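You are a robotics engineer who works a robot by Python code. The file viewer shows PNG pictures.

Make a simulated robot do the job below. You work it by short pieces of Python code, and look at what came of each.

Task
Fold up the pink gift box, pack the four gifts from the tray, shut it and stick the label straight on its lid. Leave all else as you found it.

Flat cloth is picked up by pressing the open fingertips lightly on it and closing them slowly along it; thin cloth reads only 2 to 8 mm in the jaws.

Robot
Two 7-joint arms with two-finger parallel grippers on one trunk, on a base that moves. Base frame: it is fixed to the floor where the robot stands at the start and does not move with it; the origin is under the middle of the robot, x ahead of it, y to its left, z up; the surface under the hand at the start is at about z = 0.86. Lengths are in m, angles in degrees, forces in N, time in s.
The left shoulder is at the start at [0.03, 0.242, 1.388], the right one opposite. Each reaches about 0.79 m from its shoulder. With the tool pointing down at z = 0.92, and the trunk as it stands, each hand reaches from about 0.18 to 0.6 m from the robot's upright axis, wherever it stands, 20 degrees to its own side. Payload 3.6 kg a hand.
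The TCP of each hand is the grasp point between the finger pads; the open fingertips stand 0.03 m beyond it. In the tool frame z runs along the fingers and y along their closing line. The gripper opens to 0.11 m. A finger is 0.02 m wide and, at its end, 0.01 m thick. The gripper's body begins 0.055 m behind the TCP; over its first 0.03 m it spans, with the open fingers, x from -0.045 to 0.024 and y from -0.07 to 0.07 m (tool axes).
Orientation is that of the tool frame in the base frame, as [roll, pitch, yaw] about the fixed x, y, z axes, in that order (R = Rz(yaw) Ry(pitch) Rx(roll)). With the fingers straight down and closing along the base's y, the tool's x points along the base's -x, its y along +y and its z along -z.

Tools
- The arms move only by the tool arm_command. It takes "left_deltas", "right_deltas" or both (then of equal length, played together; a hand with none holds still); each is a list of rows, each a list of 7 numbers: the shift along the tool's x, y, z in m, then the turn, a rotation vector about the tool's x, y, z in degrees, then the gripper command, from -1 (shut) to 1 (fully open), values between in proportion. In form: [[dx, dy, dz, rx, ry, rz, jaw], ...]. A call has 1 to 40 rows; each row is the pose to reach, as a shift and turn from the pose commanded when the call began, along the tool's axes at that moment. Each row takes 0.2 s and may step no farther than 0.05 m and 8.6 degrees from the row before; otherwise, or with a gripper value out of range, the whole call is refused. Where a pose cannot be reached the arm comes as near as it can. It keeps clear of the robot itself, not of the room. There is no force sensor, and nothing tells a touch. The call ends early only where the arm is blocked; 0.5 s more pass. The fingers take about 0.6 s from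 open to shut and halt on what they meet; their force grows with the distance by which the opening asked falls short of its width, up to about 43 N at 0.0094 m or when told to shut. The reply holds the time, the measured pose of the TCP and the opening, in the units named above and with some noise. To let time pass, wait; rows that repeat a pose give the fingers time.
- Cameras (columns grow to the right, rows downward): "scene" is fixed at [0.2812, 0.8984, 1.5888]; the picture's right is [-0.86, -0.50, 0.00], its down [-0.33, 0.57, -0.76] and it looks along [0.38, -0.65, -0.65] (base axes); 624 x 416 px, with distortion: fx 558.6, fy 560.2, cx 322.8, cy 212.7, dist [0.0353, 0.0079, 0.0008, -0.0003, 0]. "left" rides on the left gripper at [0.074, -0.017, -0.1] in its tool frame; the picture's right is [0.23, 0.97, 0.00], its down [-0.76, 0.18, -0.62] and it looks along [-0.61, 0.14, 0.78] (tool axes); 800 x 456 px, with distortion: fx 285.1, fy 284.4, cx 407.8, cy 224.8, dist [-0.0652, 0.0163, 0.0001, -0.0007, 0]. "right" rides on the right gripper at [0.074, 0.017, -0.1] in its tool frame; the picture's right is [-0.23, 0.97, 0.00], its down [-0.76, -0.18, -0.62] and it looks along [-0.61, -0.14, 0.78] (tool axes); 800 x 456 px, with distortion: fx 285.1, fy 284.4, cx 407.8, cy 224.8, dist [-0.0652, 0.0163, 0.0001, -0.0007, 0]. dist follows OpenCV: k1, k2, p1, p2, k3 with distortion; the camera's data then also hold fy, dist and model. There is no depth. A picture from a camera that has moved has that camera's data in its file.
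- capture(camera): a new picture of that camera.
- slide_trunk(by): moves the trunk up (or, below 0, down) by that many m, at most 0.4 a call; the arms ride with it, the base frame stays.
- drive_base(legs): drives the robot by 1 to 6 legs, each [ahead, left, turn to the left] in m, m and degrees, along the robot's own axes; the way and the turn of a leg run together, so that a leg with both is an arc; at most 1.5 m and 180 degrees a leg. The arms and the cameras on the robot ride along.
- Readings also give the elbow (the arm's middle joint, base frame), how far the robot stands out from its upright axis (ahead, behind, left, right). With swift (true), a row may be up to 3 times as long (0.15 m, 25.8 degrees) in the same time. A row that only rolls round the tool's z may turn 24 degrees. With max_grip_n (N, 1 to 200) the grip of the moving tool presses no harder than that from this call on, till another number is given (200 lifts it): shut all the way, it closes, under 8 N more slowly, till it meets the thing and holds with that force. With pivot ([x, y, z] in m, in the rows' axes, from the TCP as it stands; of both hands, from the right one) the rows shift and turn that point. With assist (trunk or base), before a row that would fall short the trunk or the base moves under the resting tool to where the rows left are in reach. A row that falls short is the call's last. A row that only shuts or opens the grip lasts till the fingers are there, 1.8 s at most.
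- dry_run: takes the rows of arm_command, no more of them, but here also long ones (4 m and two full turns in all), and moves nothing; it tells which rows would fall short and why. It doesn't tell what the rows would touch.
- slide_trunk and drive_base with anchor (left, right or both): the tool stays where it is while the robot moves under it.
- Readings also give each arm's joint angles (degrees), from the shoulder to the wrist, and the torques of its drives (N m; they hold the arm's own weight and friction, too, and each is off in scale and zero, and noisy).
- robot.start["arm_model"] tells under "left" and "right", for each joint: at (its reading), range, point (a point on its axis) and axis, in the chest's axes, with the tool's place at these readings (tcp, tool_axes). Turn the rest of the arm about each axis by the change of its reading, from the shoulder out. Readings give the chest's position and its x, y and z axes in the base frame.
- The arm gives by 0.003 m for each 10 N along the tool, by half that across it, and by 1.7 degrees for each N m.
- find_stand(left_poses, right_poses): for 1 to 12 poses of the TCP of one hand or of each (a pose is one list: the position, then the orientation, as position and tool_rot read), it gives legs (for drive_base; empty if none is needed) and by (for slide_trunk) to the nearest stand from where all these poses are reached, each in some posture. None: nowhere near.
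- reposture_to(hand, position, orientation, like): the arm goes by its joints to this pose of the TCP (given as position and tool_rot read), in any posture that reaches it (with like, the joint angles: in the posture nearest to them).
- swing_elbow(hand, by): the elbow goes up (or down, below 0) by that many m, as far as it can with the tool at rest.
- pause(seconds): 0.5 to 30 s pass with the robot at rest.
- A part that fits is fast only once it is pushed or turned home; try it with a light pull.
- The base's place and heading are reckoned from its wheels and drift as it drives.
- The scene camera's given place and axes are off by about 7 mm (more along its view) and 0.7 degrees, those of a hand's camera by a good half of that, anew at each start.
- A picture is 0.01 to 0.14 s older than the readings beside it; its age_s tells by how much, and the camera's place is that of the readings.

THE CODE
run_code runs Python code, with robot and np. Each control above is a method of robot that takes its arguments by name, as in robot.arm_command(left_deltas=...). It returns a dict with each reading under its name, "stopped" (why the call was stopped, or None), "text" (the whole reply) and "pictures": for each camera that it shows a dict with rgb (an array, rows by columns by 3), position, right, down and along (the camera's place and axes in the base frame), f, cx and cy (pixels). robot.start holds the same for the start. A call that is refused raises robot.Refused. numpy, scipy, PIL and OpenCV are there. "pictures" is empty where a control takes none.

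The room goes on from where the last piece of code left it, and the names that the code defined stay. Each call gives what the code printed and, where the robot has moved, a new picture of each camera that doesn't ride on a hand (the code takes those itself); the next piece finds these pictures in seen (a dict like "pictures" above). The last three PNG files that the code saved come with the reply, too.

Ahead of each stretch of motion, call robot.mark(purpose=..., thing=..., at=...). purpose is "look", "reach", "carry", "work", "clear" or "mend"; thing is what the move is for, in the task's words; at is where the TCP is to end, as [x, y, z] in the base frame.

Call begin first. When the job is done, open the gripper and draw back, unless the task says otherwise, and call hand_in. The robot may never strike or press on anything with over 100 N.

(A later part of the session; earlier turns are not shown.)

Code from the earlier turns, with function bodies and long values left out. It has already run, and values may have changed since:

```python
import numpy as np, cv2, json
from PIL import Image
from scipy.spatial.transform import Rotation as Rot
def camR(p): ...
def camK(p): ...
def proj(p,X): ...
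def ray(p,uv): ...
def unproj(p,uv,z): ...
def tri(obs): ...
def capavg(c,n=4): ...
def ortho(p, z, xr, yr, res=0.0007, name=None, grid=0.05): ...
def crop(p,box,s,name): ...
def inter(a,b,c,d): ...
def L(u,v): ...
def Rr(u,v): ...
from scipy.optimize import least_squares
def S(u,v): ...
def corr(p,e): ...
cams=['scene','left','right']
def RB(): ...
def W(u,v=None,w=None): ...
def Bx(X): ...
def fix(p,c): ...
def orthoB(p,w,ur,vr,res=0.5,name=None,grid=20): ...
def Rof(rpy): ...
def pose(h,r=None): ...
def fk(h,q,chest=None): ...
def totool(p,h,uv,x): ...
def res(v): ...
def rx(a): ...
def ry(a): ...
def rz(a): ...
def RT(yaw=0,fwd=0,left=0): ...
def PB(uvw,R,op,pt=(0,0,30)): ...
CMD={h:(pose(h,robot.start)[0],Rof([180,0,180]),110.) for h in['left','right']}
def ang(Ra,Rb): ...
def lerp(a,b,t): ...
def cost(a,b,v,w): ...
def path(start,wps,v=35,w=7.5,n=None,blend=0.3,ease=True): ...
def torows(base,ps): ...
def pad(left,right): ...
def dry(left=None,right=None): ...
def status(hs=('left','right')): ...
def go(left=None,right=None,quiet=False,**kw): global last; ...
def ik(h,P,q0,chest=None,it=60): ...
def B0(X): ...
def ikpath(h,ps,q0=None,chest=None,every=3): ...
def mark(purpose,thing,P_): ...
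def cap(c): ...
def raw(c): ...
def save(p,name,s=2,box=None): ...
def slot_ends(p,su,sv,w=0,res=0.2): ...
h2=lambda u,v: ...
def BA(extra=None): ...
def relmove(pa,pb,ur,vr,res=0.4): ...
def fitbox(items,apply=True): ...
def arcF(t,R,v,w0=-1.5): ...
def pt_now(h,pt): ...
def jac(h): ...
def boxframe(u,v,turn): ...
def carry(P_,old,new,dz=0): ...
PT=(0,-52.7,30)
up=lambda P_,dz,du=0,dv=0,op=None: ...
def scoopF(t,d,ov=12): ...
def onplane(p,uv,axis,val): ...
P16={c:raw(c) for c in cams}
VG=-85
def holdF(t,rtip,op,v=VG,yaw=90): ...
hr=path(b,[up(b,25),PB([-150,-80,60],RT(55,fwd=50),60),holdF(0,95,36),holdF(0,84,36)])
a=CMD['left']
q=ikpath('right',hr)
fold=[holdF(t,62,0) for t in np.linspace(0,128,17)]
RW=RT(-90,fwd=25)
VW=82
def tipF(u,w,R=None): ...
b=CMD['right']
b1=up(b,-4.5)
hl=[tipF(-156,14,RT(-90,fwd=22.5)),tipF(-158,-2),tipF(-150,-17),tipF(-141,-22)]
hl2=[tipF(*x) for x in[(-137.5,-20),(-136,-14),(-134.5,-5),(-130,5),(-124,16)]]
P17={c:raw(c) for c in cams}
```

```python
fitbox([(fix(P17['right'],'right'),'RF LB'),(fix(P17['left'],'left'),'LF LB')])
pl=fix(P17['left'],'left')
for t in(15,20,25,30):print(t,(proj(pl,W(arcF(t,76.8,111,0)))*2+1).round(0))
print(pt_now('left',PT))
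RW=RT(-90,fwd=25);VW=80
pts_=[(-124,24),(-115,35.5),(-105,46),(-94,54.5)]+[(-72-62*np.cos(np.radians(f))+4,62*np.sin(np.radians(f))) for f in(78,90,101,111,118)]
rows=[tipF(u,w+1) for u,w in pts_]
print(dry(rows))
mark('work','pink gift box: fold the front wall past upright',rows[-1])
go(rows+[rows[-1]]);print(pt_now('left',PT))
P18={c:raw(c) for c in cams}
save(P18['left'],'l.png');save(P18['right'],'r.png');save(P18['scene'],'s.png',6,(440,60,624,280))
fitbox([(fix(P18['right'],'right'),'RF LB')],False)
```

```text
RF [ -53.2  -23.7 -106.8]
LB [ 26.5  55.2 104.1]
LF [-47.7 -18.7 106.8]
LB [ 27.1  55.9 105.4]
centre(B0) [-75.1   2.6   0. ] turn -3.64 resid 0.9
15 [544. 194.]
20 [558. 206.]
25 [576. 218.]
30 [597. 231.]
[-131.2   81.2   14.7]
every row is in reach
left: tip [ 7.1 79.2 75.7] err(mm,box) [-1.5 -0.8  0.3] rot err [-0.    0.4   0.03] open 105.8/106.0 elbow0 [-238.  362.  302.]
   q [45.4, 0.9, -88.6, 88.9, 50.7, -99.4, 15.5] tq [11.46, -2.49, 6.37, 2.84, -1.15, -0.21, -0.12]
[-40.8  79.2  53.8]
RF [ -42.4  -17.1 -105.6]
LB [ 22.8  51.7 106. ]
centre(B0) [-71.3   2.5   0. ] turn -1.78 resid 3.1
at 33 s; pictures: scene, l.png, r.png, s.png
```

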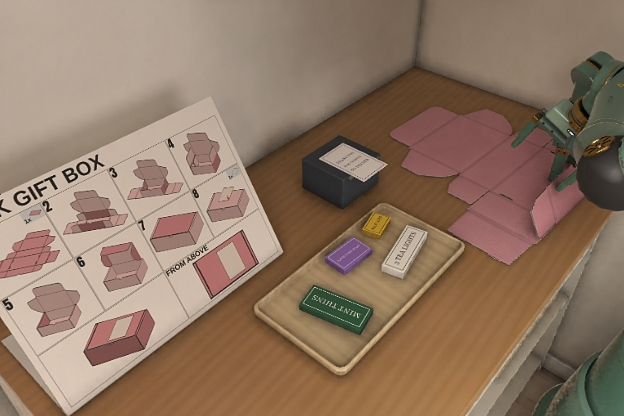

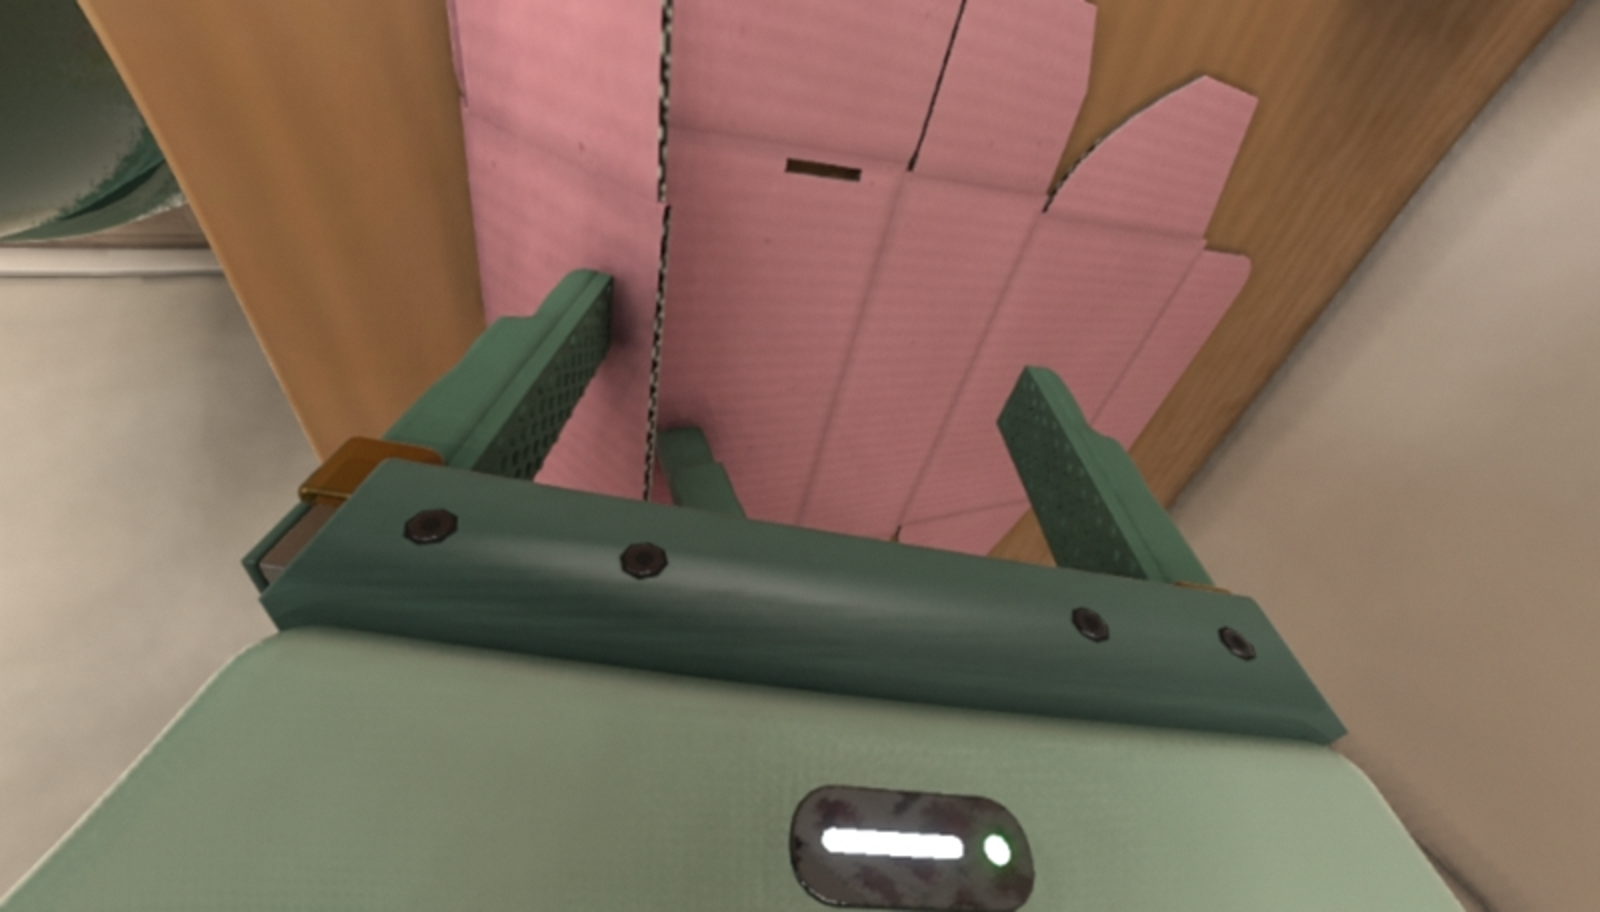

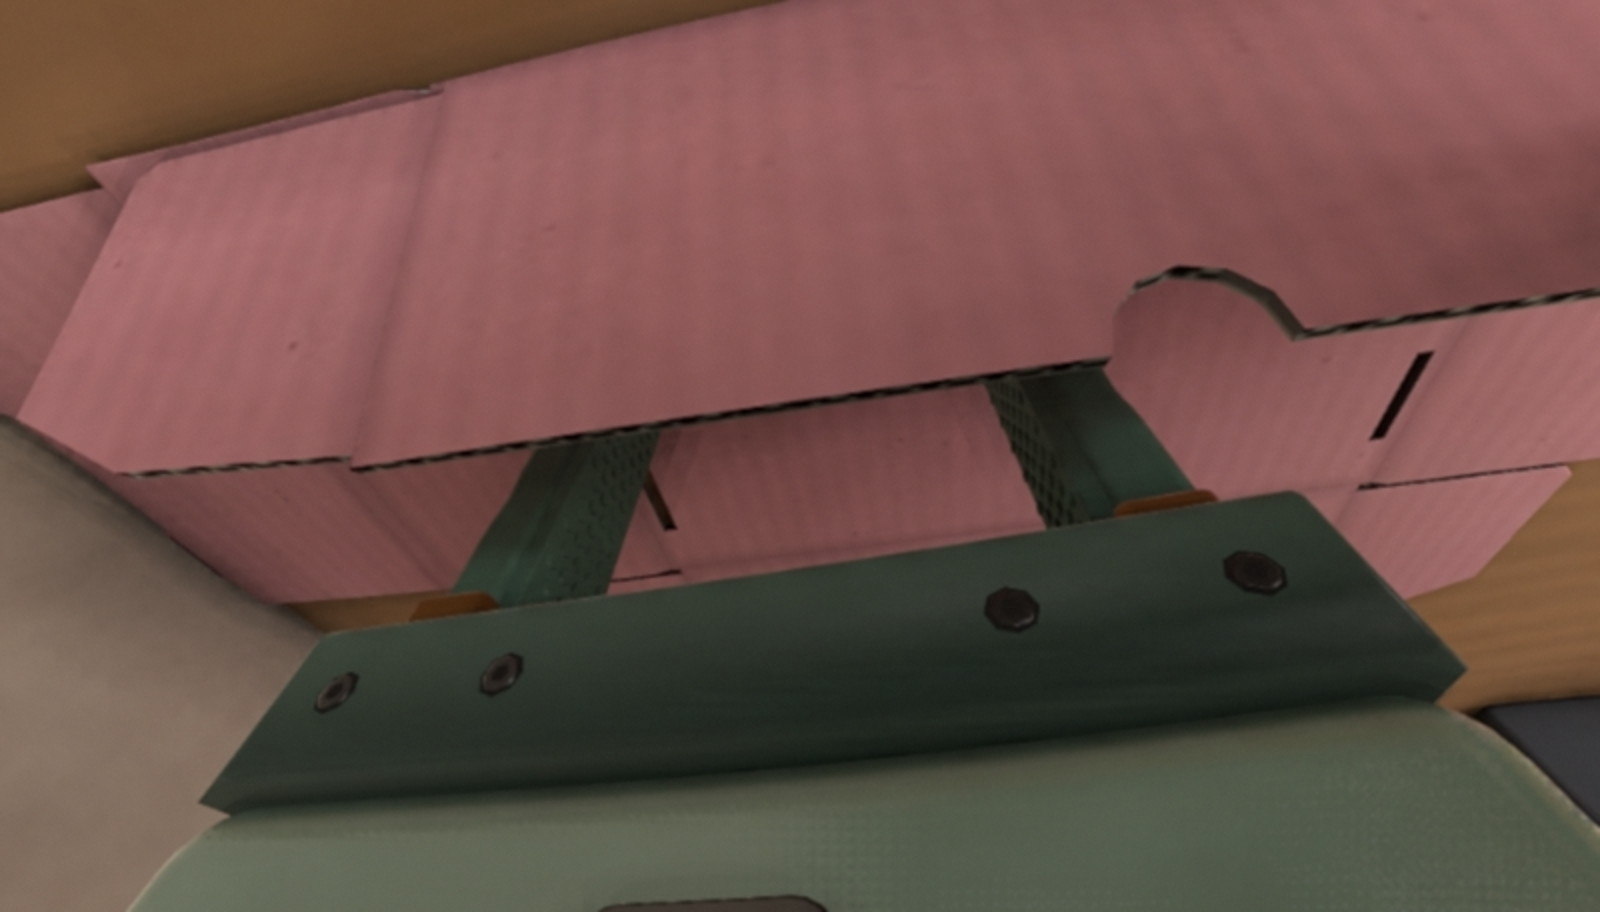

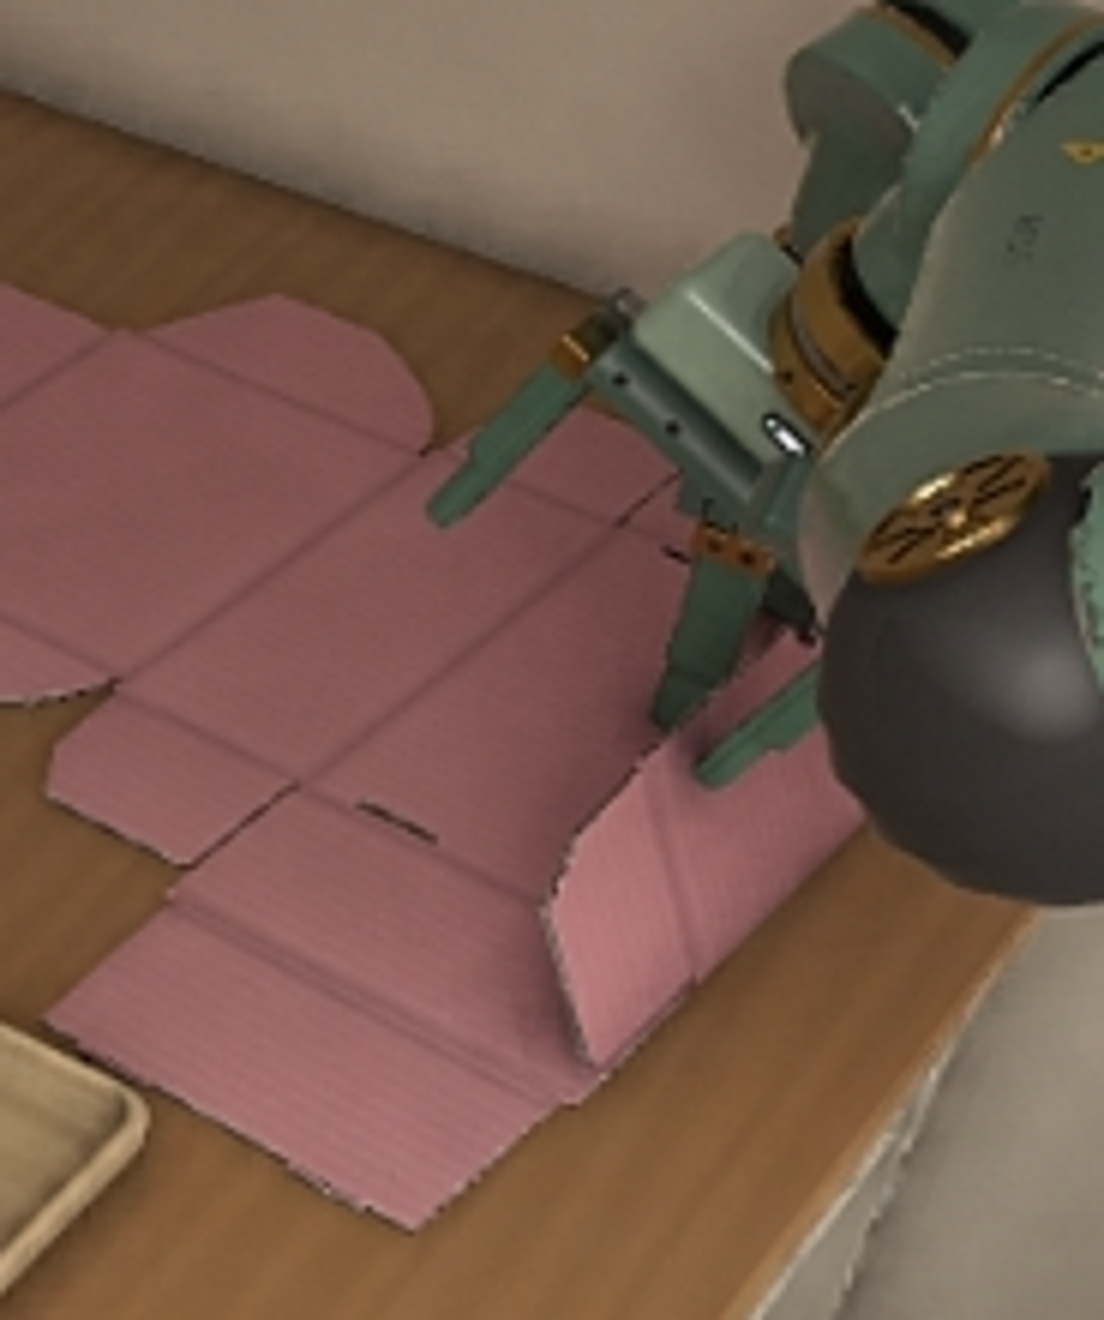

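```python
PAN={'base':(None,None,[(-72,-112.3),(-72,112.3),(72,112.3),(72,-112.3)]),
'F':('base',((-72,0),(0,1)),[(-72,-110.8),(-148.8,-110.8),(-148.8,-10),(-139,0),(-148.8,10),(-148.8,110.8),(-72,110.8)]),
'B':('base',((72,0),(0,-1)),[(72,-110.8),(149.5,-110.8),(149.5,110.8),(72,110.8)]),
'lid':('B',((149.5,0),(0,-1)),[(149.5,-102.5),(287,-102.5),(287,102.5),(149.5,102.5)]),
'tuck':('lid',((287,0),(0,-1)),[(287,-98),(345,-97),(359,-83),(359,83),(345,97),(287,98)])}
for s,n in((1,'L'),(-1,'R')):
    ax=(s,0)
    PAN['eF'+n]=('F',((0,110.8*s),ax),[(-74.5,110.8*s),(-74.5,173*s),(-78,176.8*s),(-131.3,176.8*s),(-144.3,152.6*s),(-147,110.8*s)])
    PAN['eB'+n]=('B',((0,110.8*s),ax),[(74.5,110.8*s),(74.5,173*s),(78,176.8*s),(131.3,176.8*s),(144.3,152.6*s),(147,110.8*s)])
    PAN['o'+n]=('base',((0,112.5*s),ax),[(-72.7,112.5*s),(-72.7,191.6*s),(72.7,191.6*s),(72.7,112.5*s)])
    PAN['b'+n]=('o'+n,((0,191.6*s),ax),[(-68.8,191.6*s),(-68.8,198.4*s),(68.8,198.4*s),(68.8,191.6*s)])
    PAN['i'+n]=('b'+n,((0,198.4*s),ax),[(-68.8,198.4*s),(-65.5,273.5*s),(-52,273.5*s),(-50,277.5*s),(-26,277.5*s),(-24,273.5*s),(24,273.5*s),(26,277.5*s),(50,277.5*s),(52,273.5*s),(65.5,273.5*s),(68.8,198.4*s)])
    PAN['d'+n]=('lid',((0,102.5*s),ax),[(151,102.5*s),(155,120*s),(170,142*s),(188,157*s),(211.6,171*s),(258.3,171*s),(281,102.5*s)])
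ANG={k:0. for k in PAN}
def Tpan(k,A=None):
    A=ANG if A is None else A
    par,hg,_=PAN[k]
    if par is None: return np.eye(3),np.zeros(3)
    Rp,tp=Tpan(par,A);p=np.r_[hg[0],0.];Rj=Rot.from_rotvec(np.r_[hg[1],0.]*np.radians(A[k])).as_matrix()
    return Rp@Rj,Rp@(p-Rj@p)+tp
def ppt(k,uv,A=None,w=0):
    R,t=Tpan(k,A);uv=np.atleast_2d(uv);return np.c_[uv,np.full(len(uv),w)]@R.T+t
def overlay(p,name,s=2,box=None,A=None,ks=None,TB=None):
    im=Image.fromarray(p['rgb']);box=box or (0,0,im.width,im.height)
    im=np.array(im.crop(box).resize((int((box[2]-box[0])*s),int((box[3]-box[1])*s)),Image.BICUBIC));ov=im.copy()
    for k in ks or PAN:
        X=ppt(k,PAN[k][2],A);X=np.vstack([X,X[:1]])
        X=np.vstack([np.linspace(X[i],X[i+1],8) for i in range(len(X)-1)])
        if TB is not None: X=TB(X)
        uv=proj(p,W(X));ok=(np.abs(uv-[400,220])<[620,430]).all(1);uv=(uv+0.5-box[:2])*s-0.5
        for i in range(len(uv)-1):
            if ok[i] and ok[i+1]: cv2.line(ov,tuple((uv[i]*16).astype(int).tolist()),tuple((uv[i+1]*16).astype(int).tolist()),(0,255,255),1,cv2.LINE_AA,4)
    im=(0.4*im+0.6*ov).astype(np.uint8)
    if name: Image.fromarray(im).save(name)
    return im
def fitang(k,obs_,w=0):
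    "obs_: [(pic,flat uv on panel k,pixel)]"
    def r(x):
        A=dict(ANG);A[k]=x[0];return np.concatenate([proj(p,W(ppt(k,uv,A,w)[0]))-np.array(px) for p,uv,px in obs_])
    s=least_squares(r,[ANG[k]]);return round(s.x[0],1),s.fun.round(1)
ANG['F']=118
print(fitang('F',[(fix(P18['right'],'right'),(-148.8,-110.8),h2(352,470)),(fix(P18['left'],'left'),(-148.8,110.8),h2(671,206))]))
rows=[tipF(-72-62*np.cos(np.radians(f)),62*np.sin(np.radians(f))+1) for f in(110,98,86,76)]
mark('work','pink gift box: let the front wall settle',rows[-1])
go(rows+[rows[-1]]);print(pt_now('left',PT))
P19={c:raw(c) for c in cams}
ANG['F']=90
overlay(fix(P19['left'],'left'),'l.png');overlay(fix(P19['right'],'right'),'r.png');overlay(fix(P19['scene'],'scene'),'s.png',6,(400,90,624,280));
```

```text
(np.float64(121.0), array([ 1.2,  0.7, -2.5,  0.4]))
left: tip [-39.1  80.5  83. ] err(mm,box) [0.1 0.4 2.1] rot err [0.1  0.   0.03] open 105.9/106.0 elbow0 [-256.  376.  287.]
   q [42.2, 3.7, -90.9, 98.7, 50.5, -107.7, 23.7] tq [8.83, -3.65, 6.19, 3.02, -0.51, -0.13, -0.2]
[-86.9  80.5  60.7]
at 34 s; pictures: scene, l.png, r.png, s.png
```

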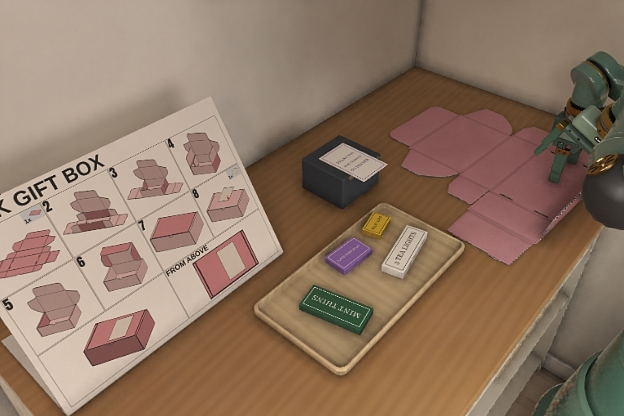

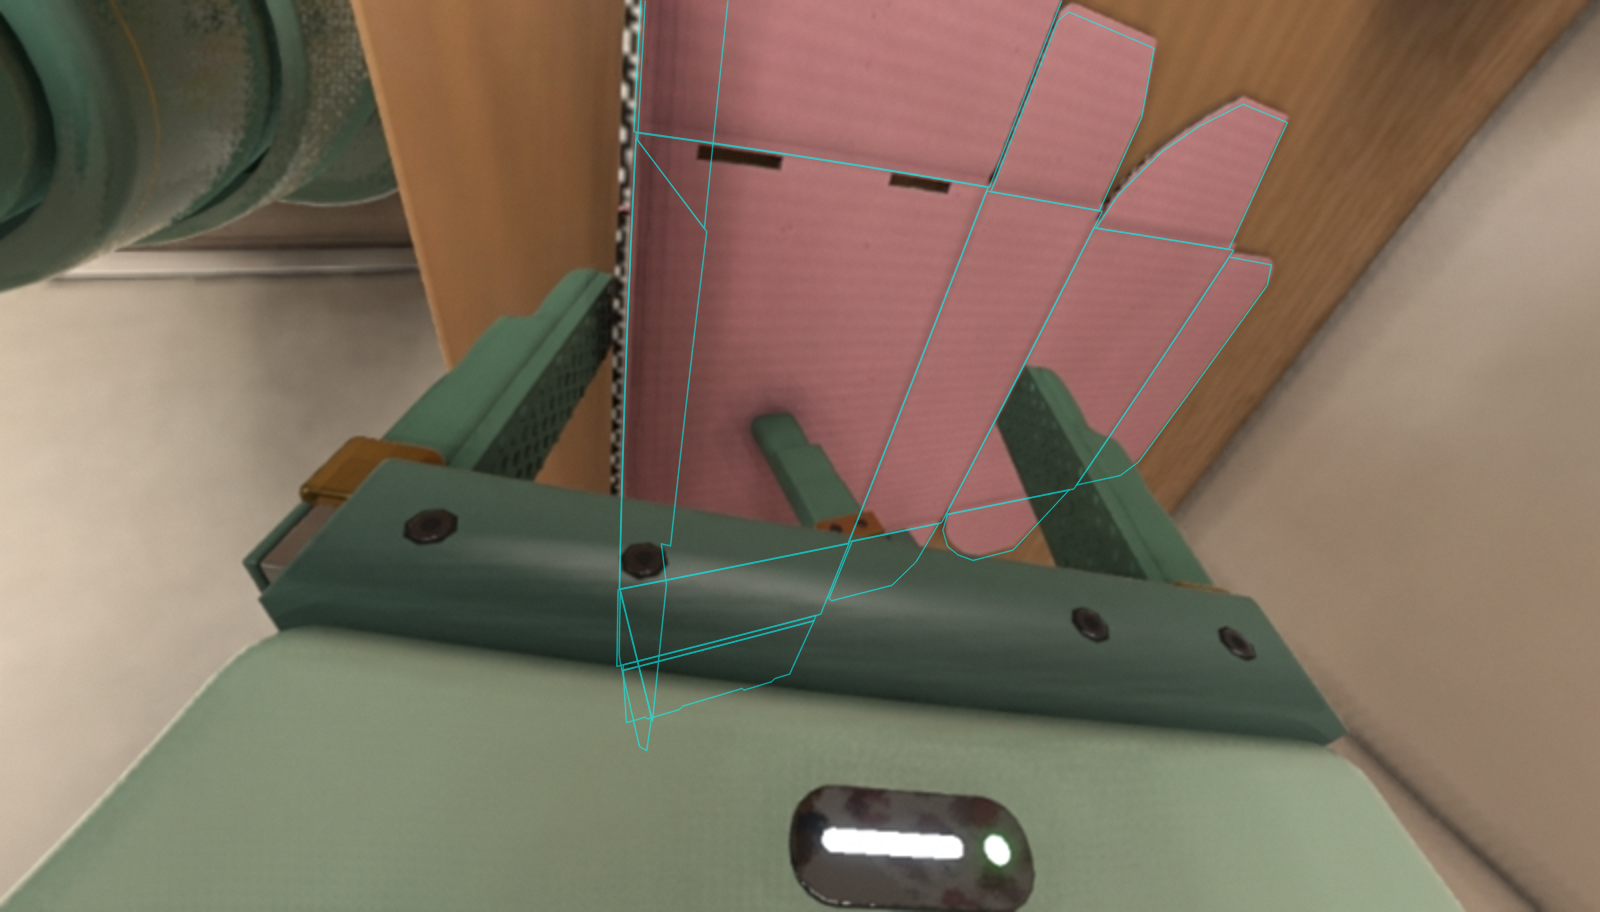

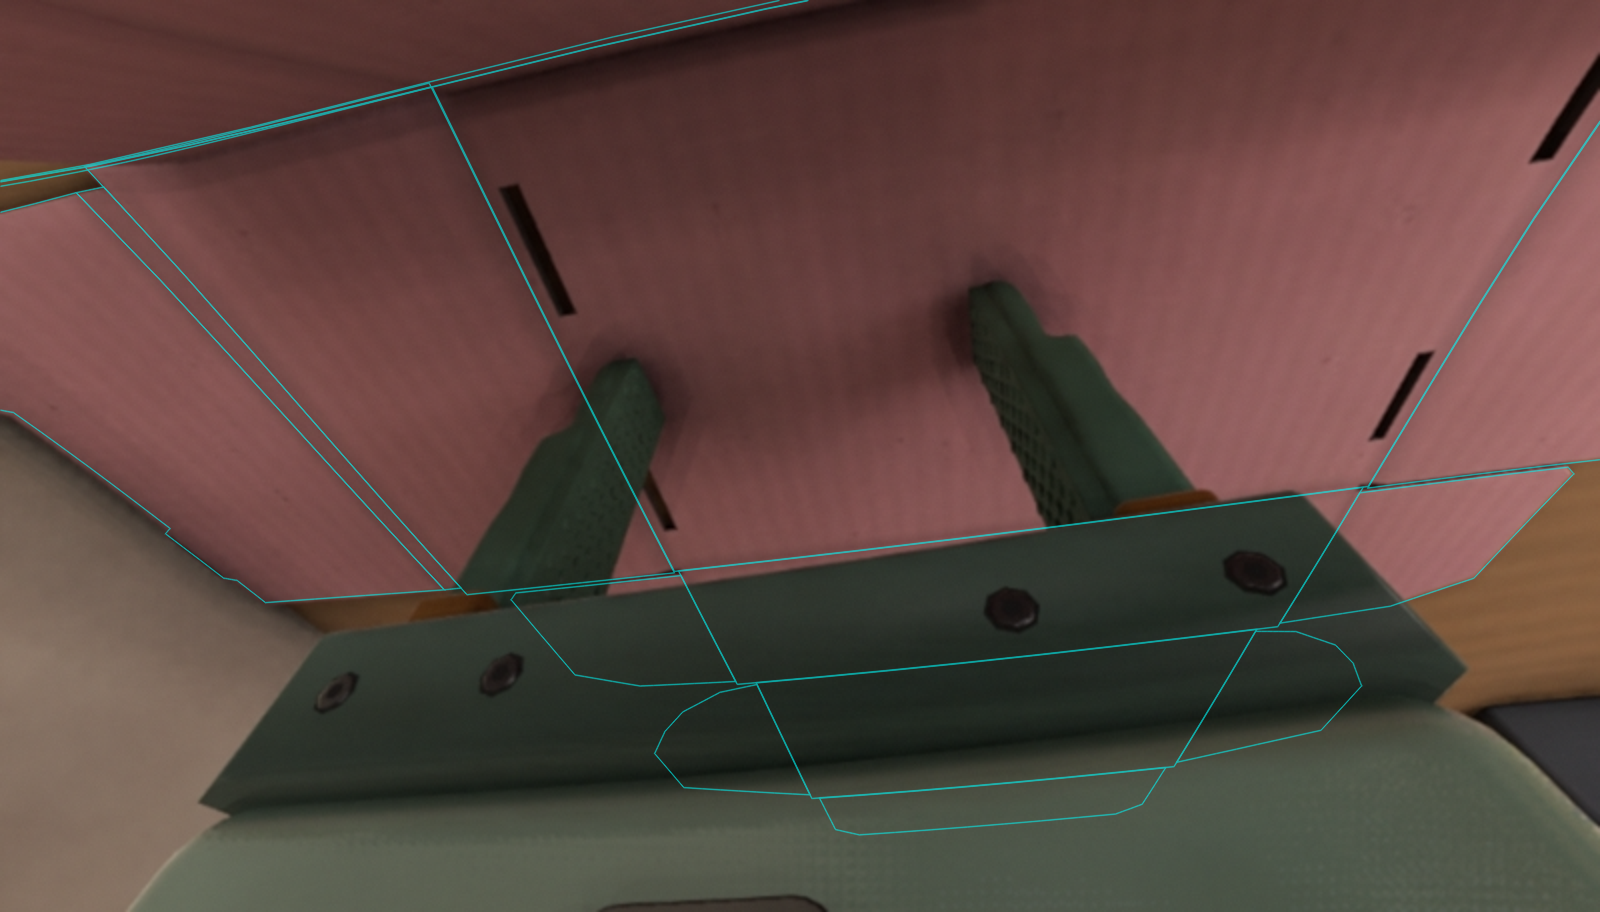

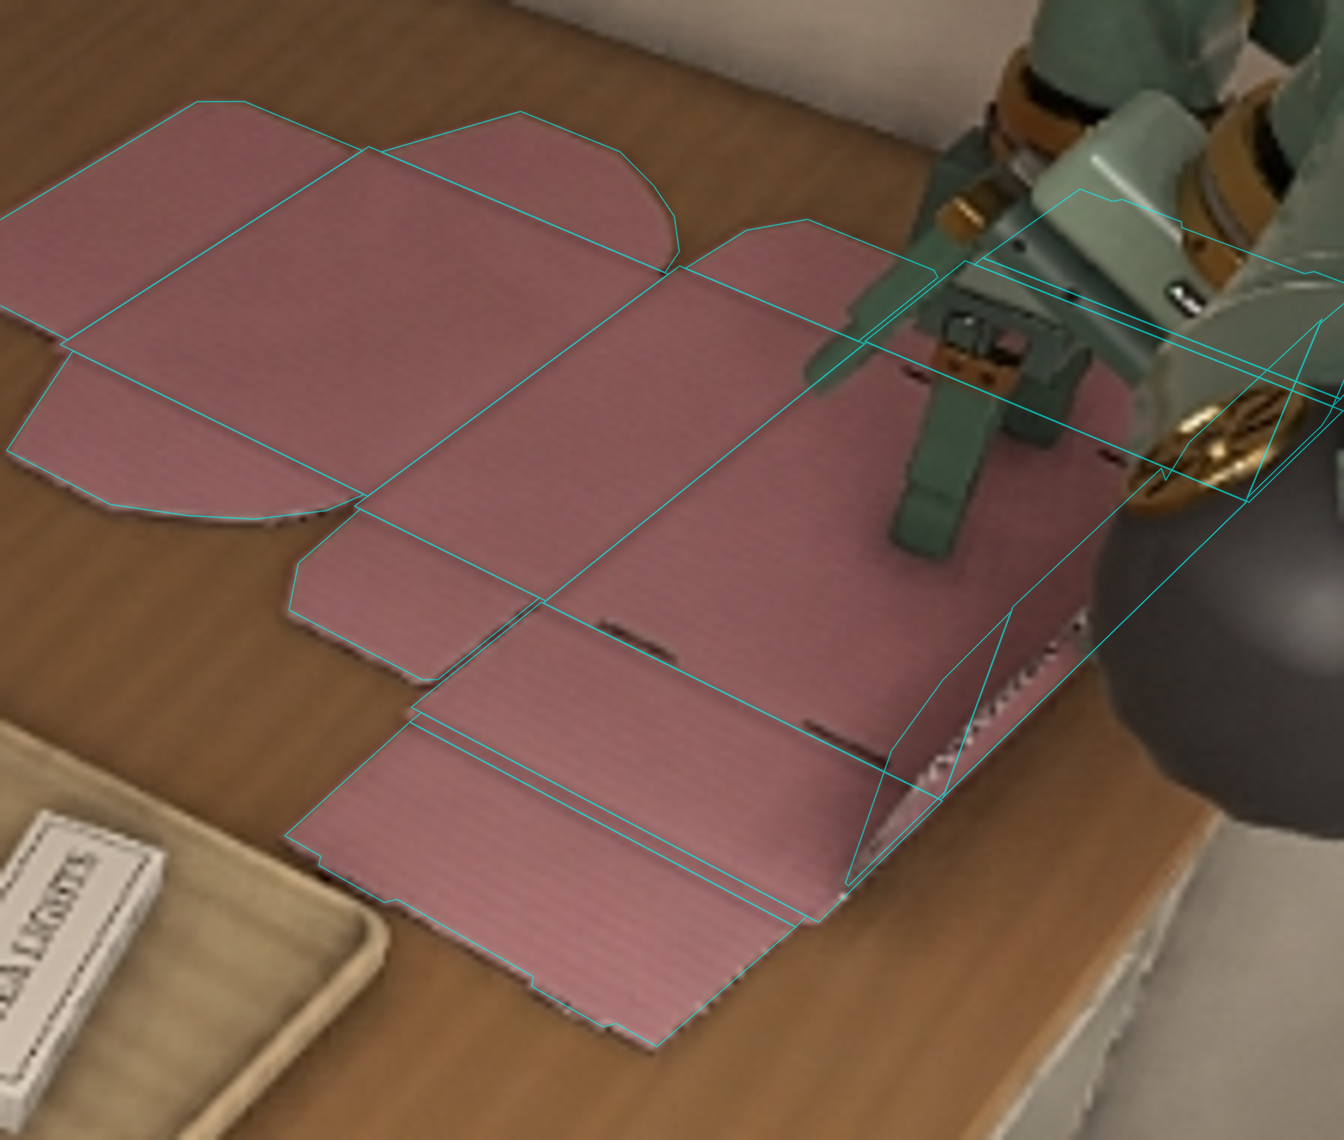

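```python
print(fitang('F',[(fix(P19['left'],'left'),(-148.8,110.8),h2(628,209))]))
rows=[tipF(-97,56),tipF(-108,50)]
mark('work','pink gift box: let the front wall settle',rows[-1])
go(rows+[rows[-1]]);print(pt_now('left',PT))
P20={c:raw(c) for c in cams}
ANG['F']=70
overlay(fix(P20['left'],'left'),'l.png');save(P20['left'],'b.png',6,(230,40,480,260))
```

```text
(np.float64(77.7), array([-1.,  7.]))
left: tip [-61.3  80.4  71.6] err(mm,box) [-1.   0.4  1.8] rot err [ 0.   -0.    0.03] open 105.8/106.0 elbow0 [-264.  375.  278.]
   q [39.8, 4.6, -92.8, 100.6, 48.1, -108.5, 25.9] tq [7.54, -3.68, 5.16, 3.62, -0.33, -0.18, -0.18]
[-109.    80.4   49.3]
at 35 s; pictures: scene, l.png, b.png
```

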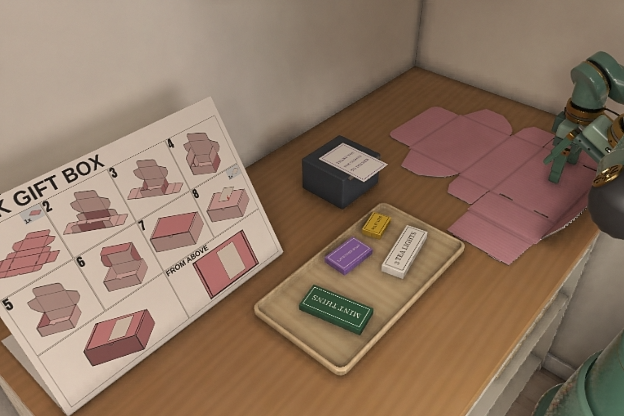

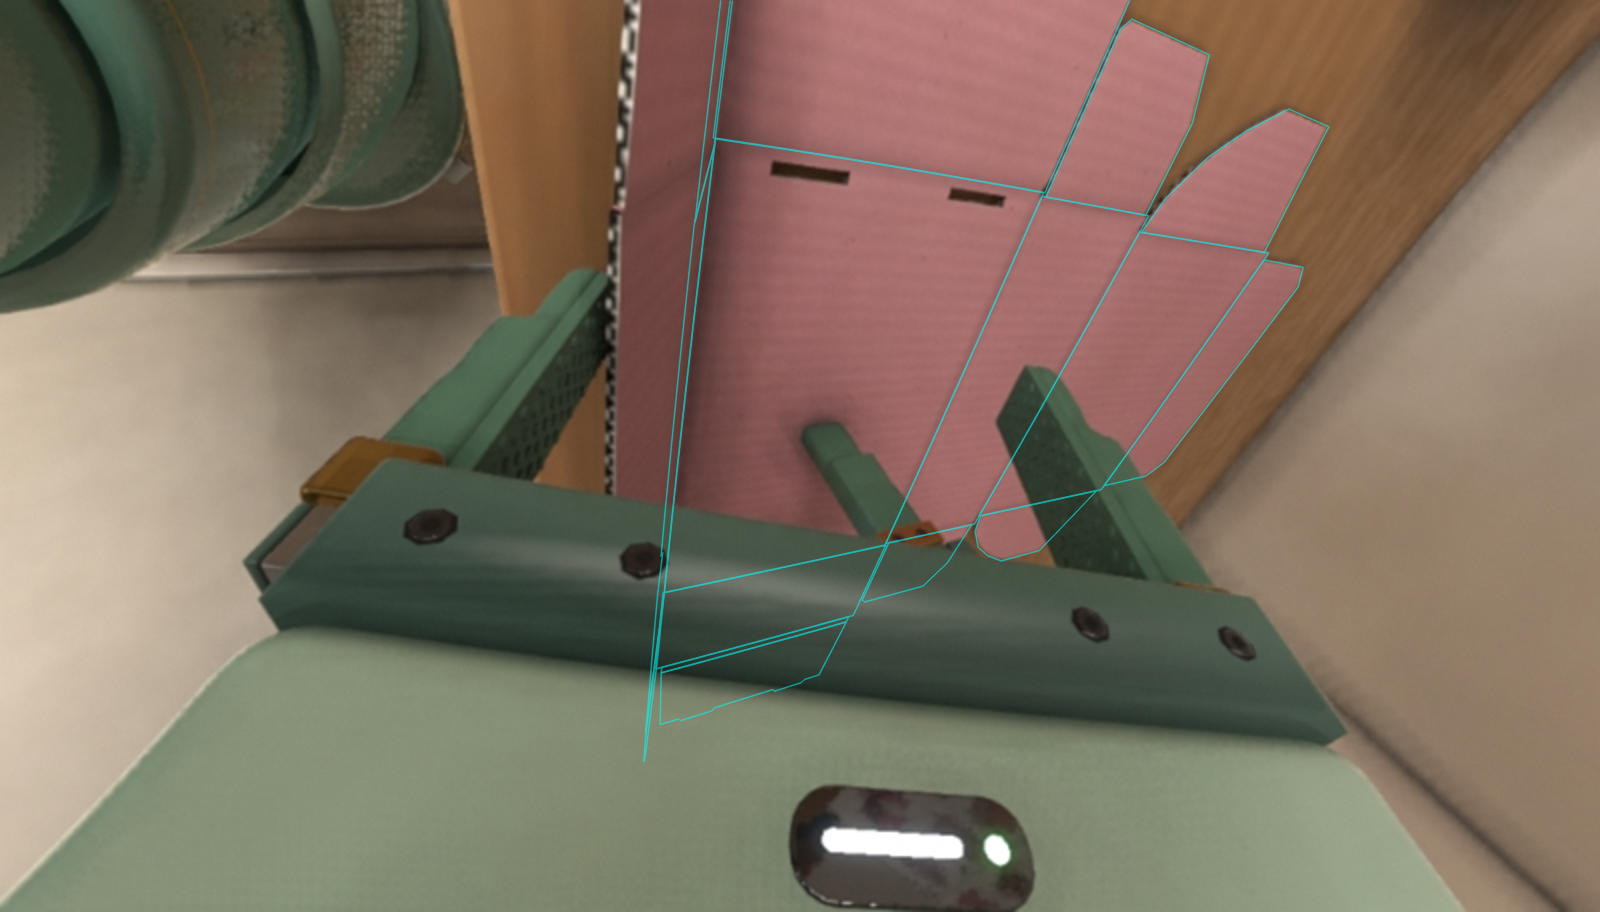

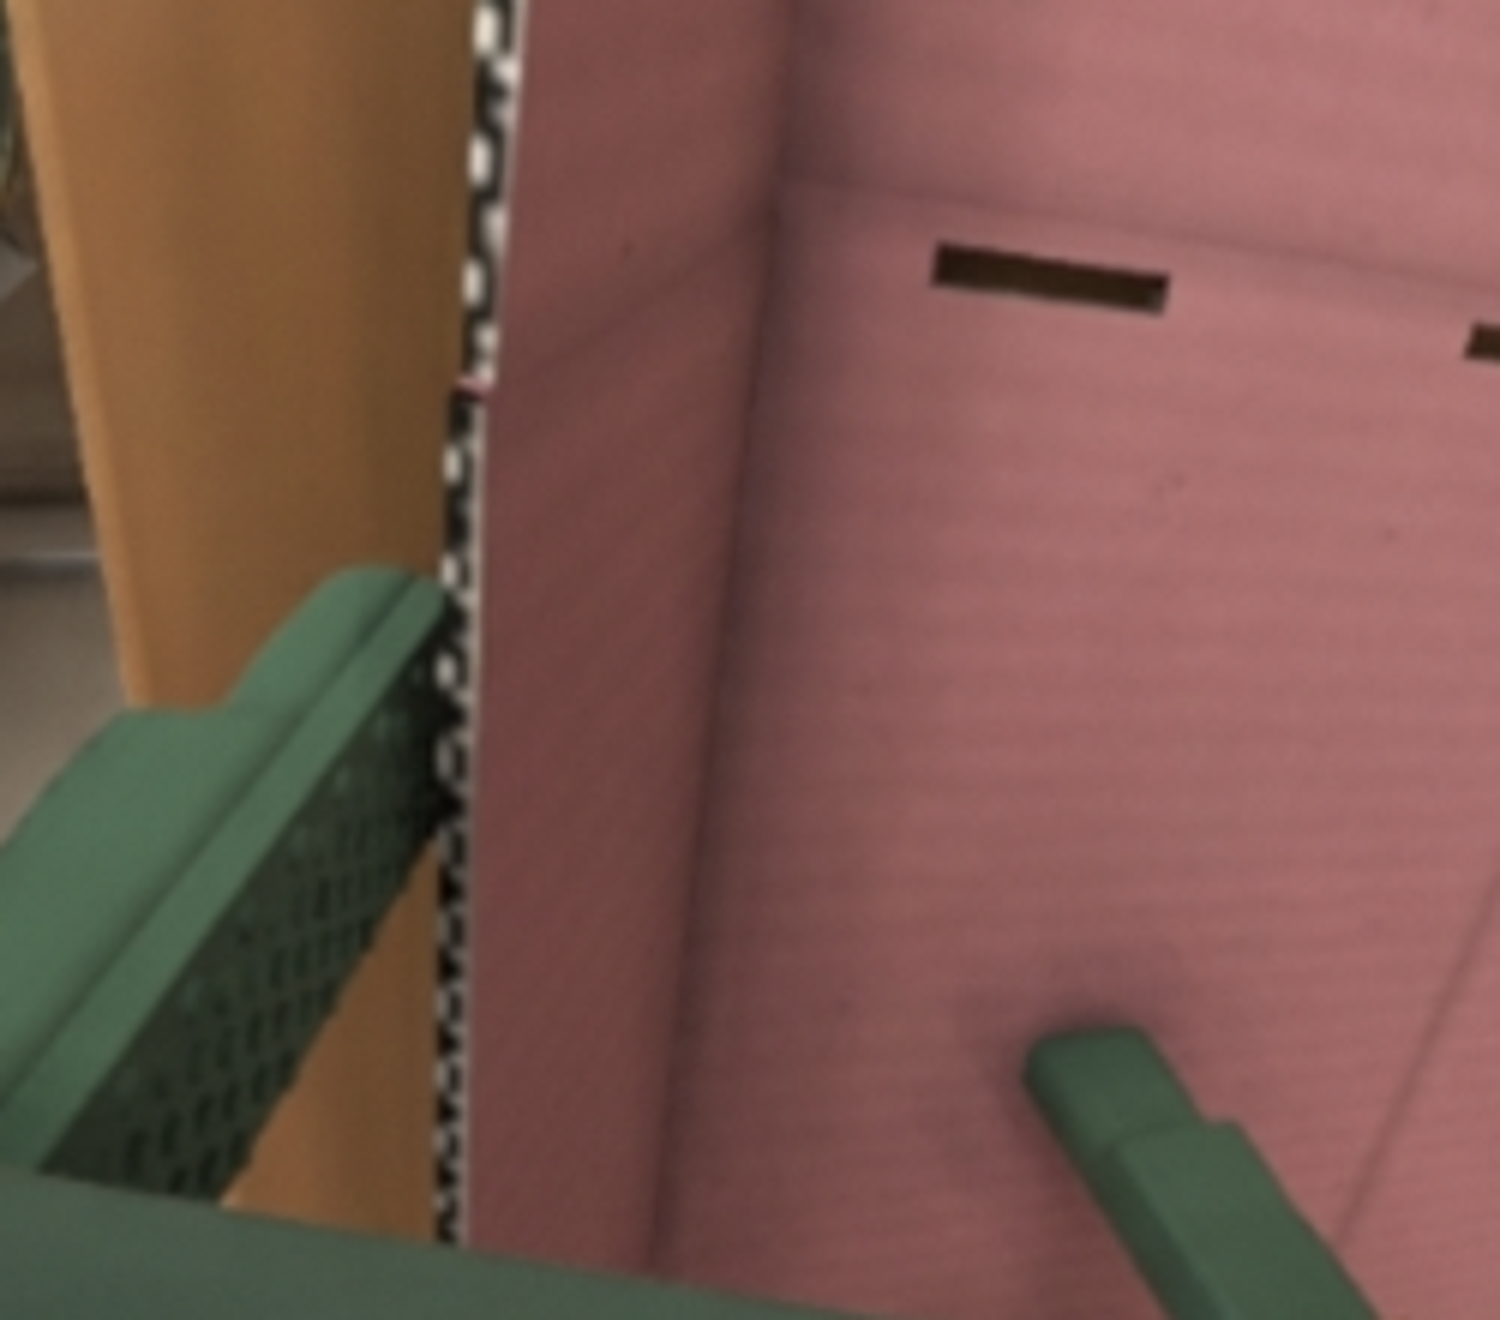

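```python
print(fitang('F',[(fix(P20['left'],'left'),(-148.8,110.8),h2(622,210))]))
b=CMD['right']
RH=RT(0)
hr=[up(b,8),PB([12,-54,7],RH,80),PB([33,-54,5],RH,80),PB([36,-54,-3],RH,80),PB([36,-54,-8.5],RH,80)]
mark('reach','pink gift box: hold the base behind the fold',hr[-1])
go(None,hr)
P21={c:raw(c) for c in cams}
VW=84
def pushF(f,r=62):
    t=np.radians(f);c=np.clip((f-135)/30,0,1)
    u,w=-72-r*np.cos(t)-2*np.sin(t),r*np.sin(t)-2*np.cos(t)
    return tipF(u+3*np.sin(t)+3*c,w+3*c+0.7)
rows=[tipF(-96,55)]+[pushF(f) for f in(80,97,114,130,142,150)]
print(dry(rows))
mark('work','pink gift box: crease the front wall',rows[-1])
go(rows+[rows[-1]]);print(pt_now('left',PT))
P22={c:raw(c) for c in cams}
ANG['F']=150
overlay(fix(P22['left'],'left'),'l.png');overlay(fix(P22['right'],'right'),'r.png');overlay(fix(P22['scene'],'scene'),'s.png',6,(400,90,624,280));
```

```text
(np.float64(59.5), array([ 0.2, -0.7]))
right: tip [ 35.1 -54.9   0.1] err(mm,box) [-1.  -0.9  8.6] rot err [ 0.   -0.2   0.03] open 79.6/80.0 elbow0 [-328. -101.  216.]
   q [4.2, -4.4, 2.0, 93.8, 135.3, 118.6, 151.8] tq [1.97, -1.11, -0.66, 1.14, 0.47, -0.11, 0.02]
every row is in reach
left: tip [27.5 83.  59.6] err(mm,box) [-3.4 -1.1  5.1] rot err [ 0.2   1.2  -0.07] open 105.9/106.0 elbow0 [-234.  354.  304.]
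   q [46.3, -0.5, -88.8, 81.4, 49.7, -92.3, 10.0] tq [10.62, -2.27, 5.55, 0.91, -1.52, 0.06, -0.15]
[-20.7  83.1  38.3]
at 38 s; pictures: scene, l.png, r.png, s.png
```

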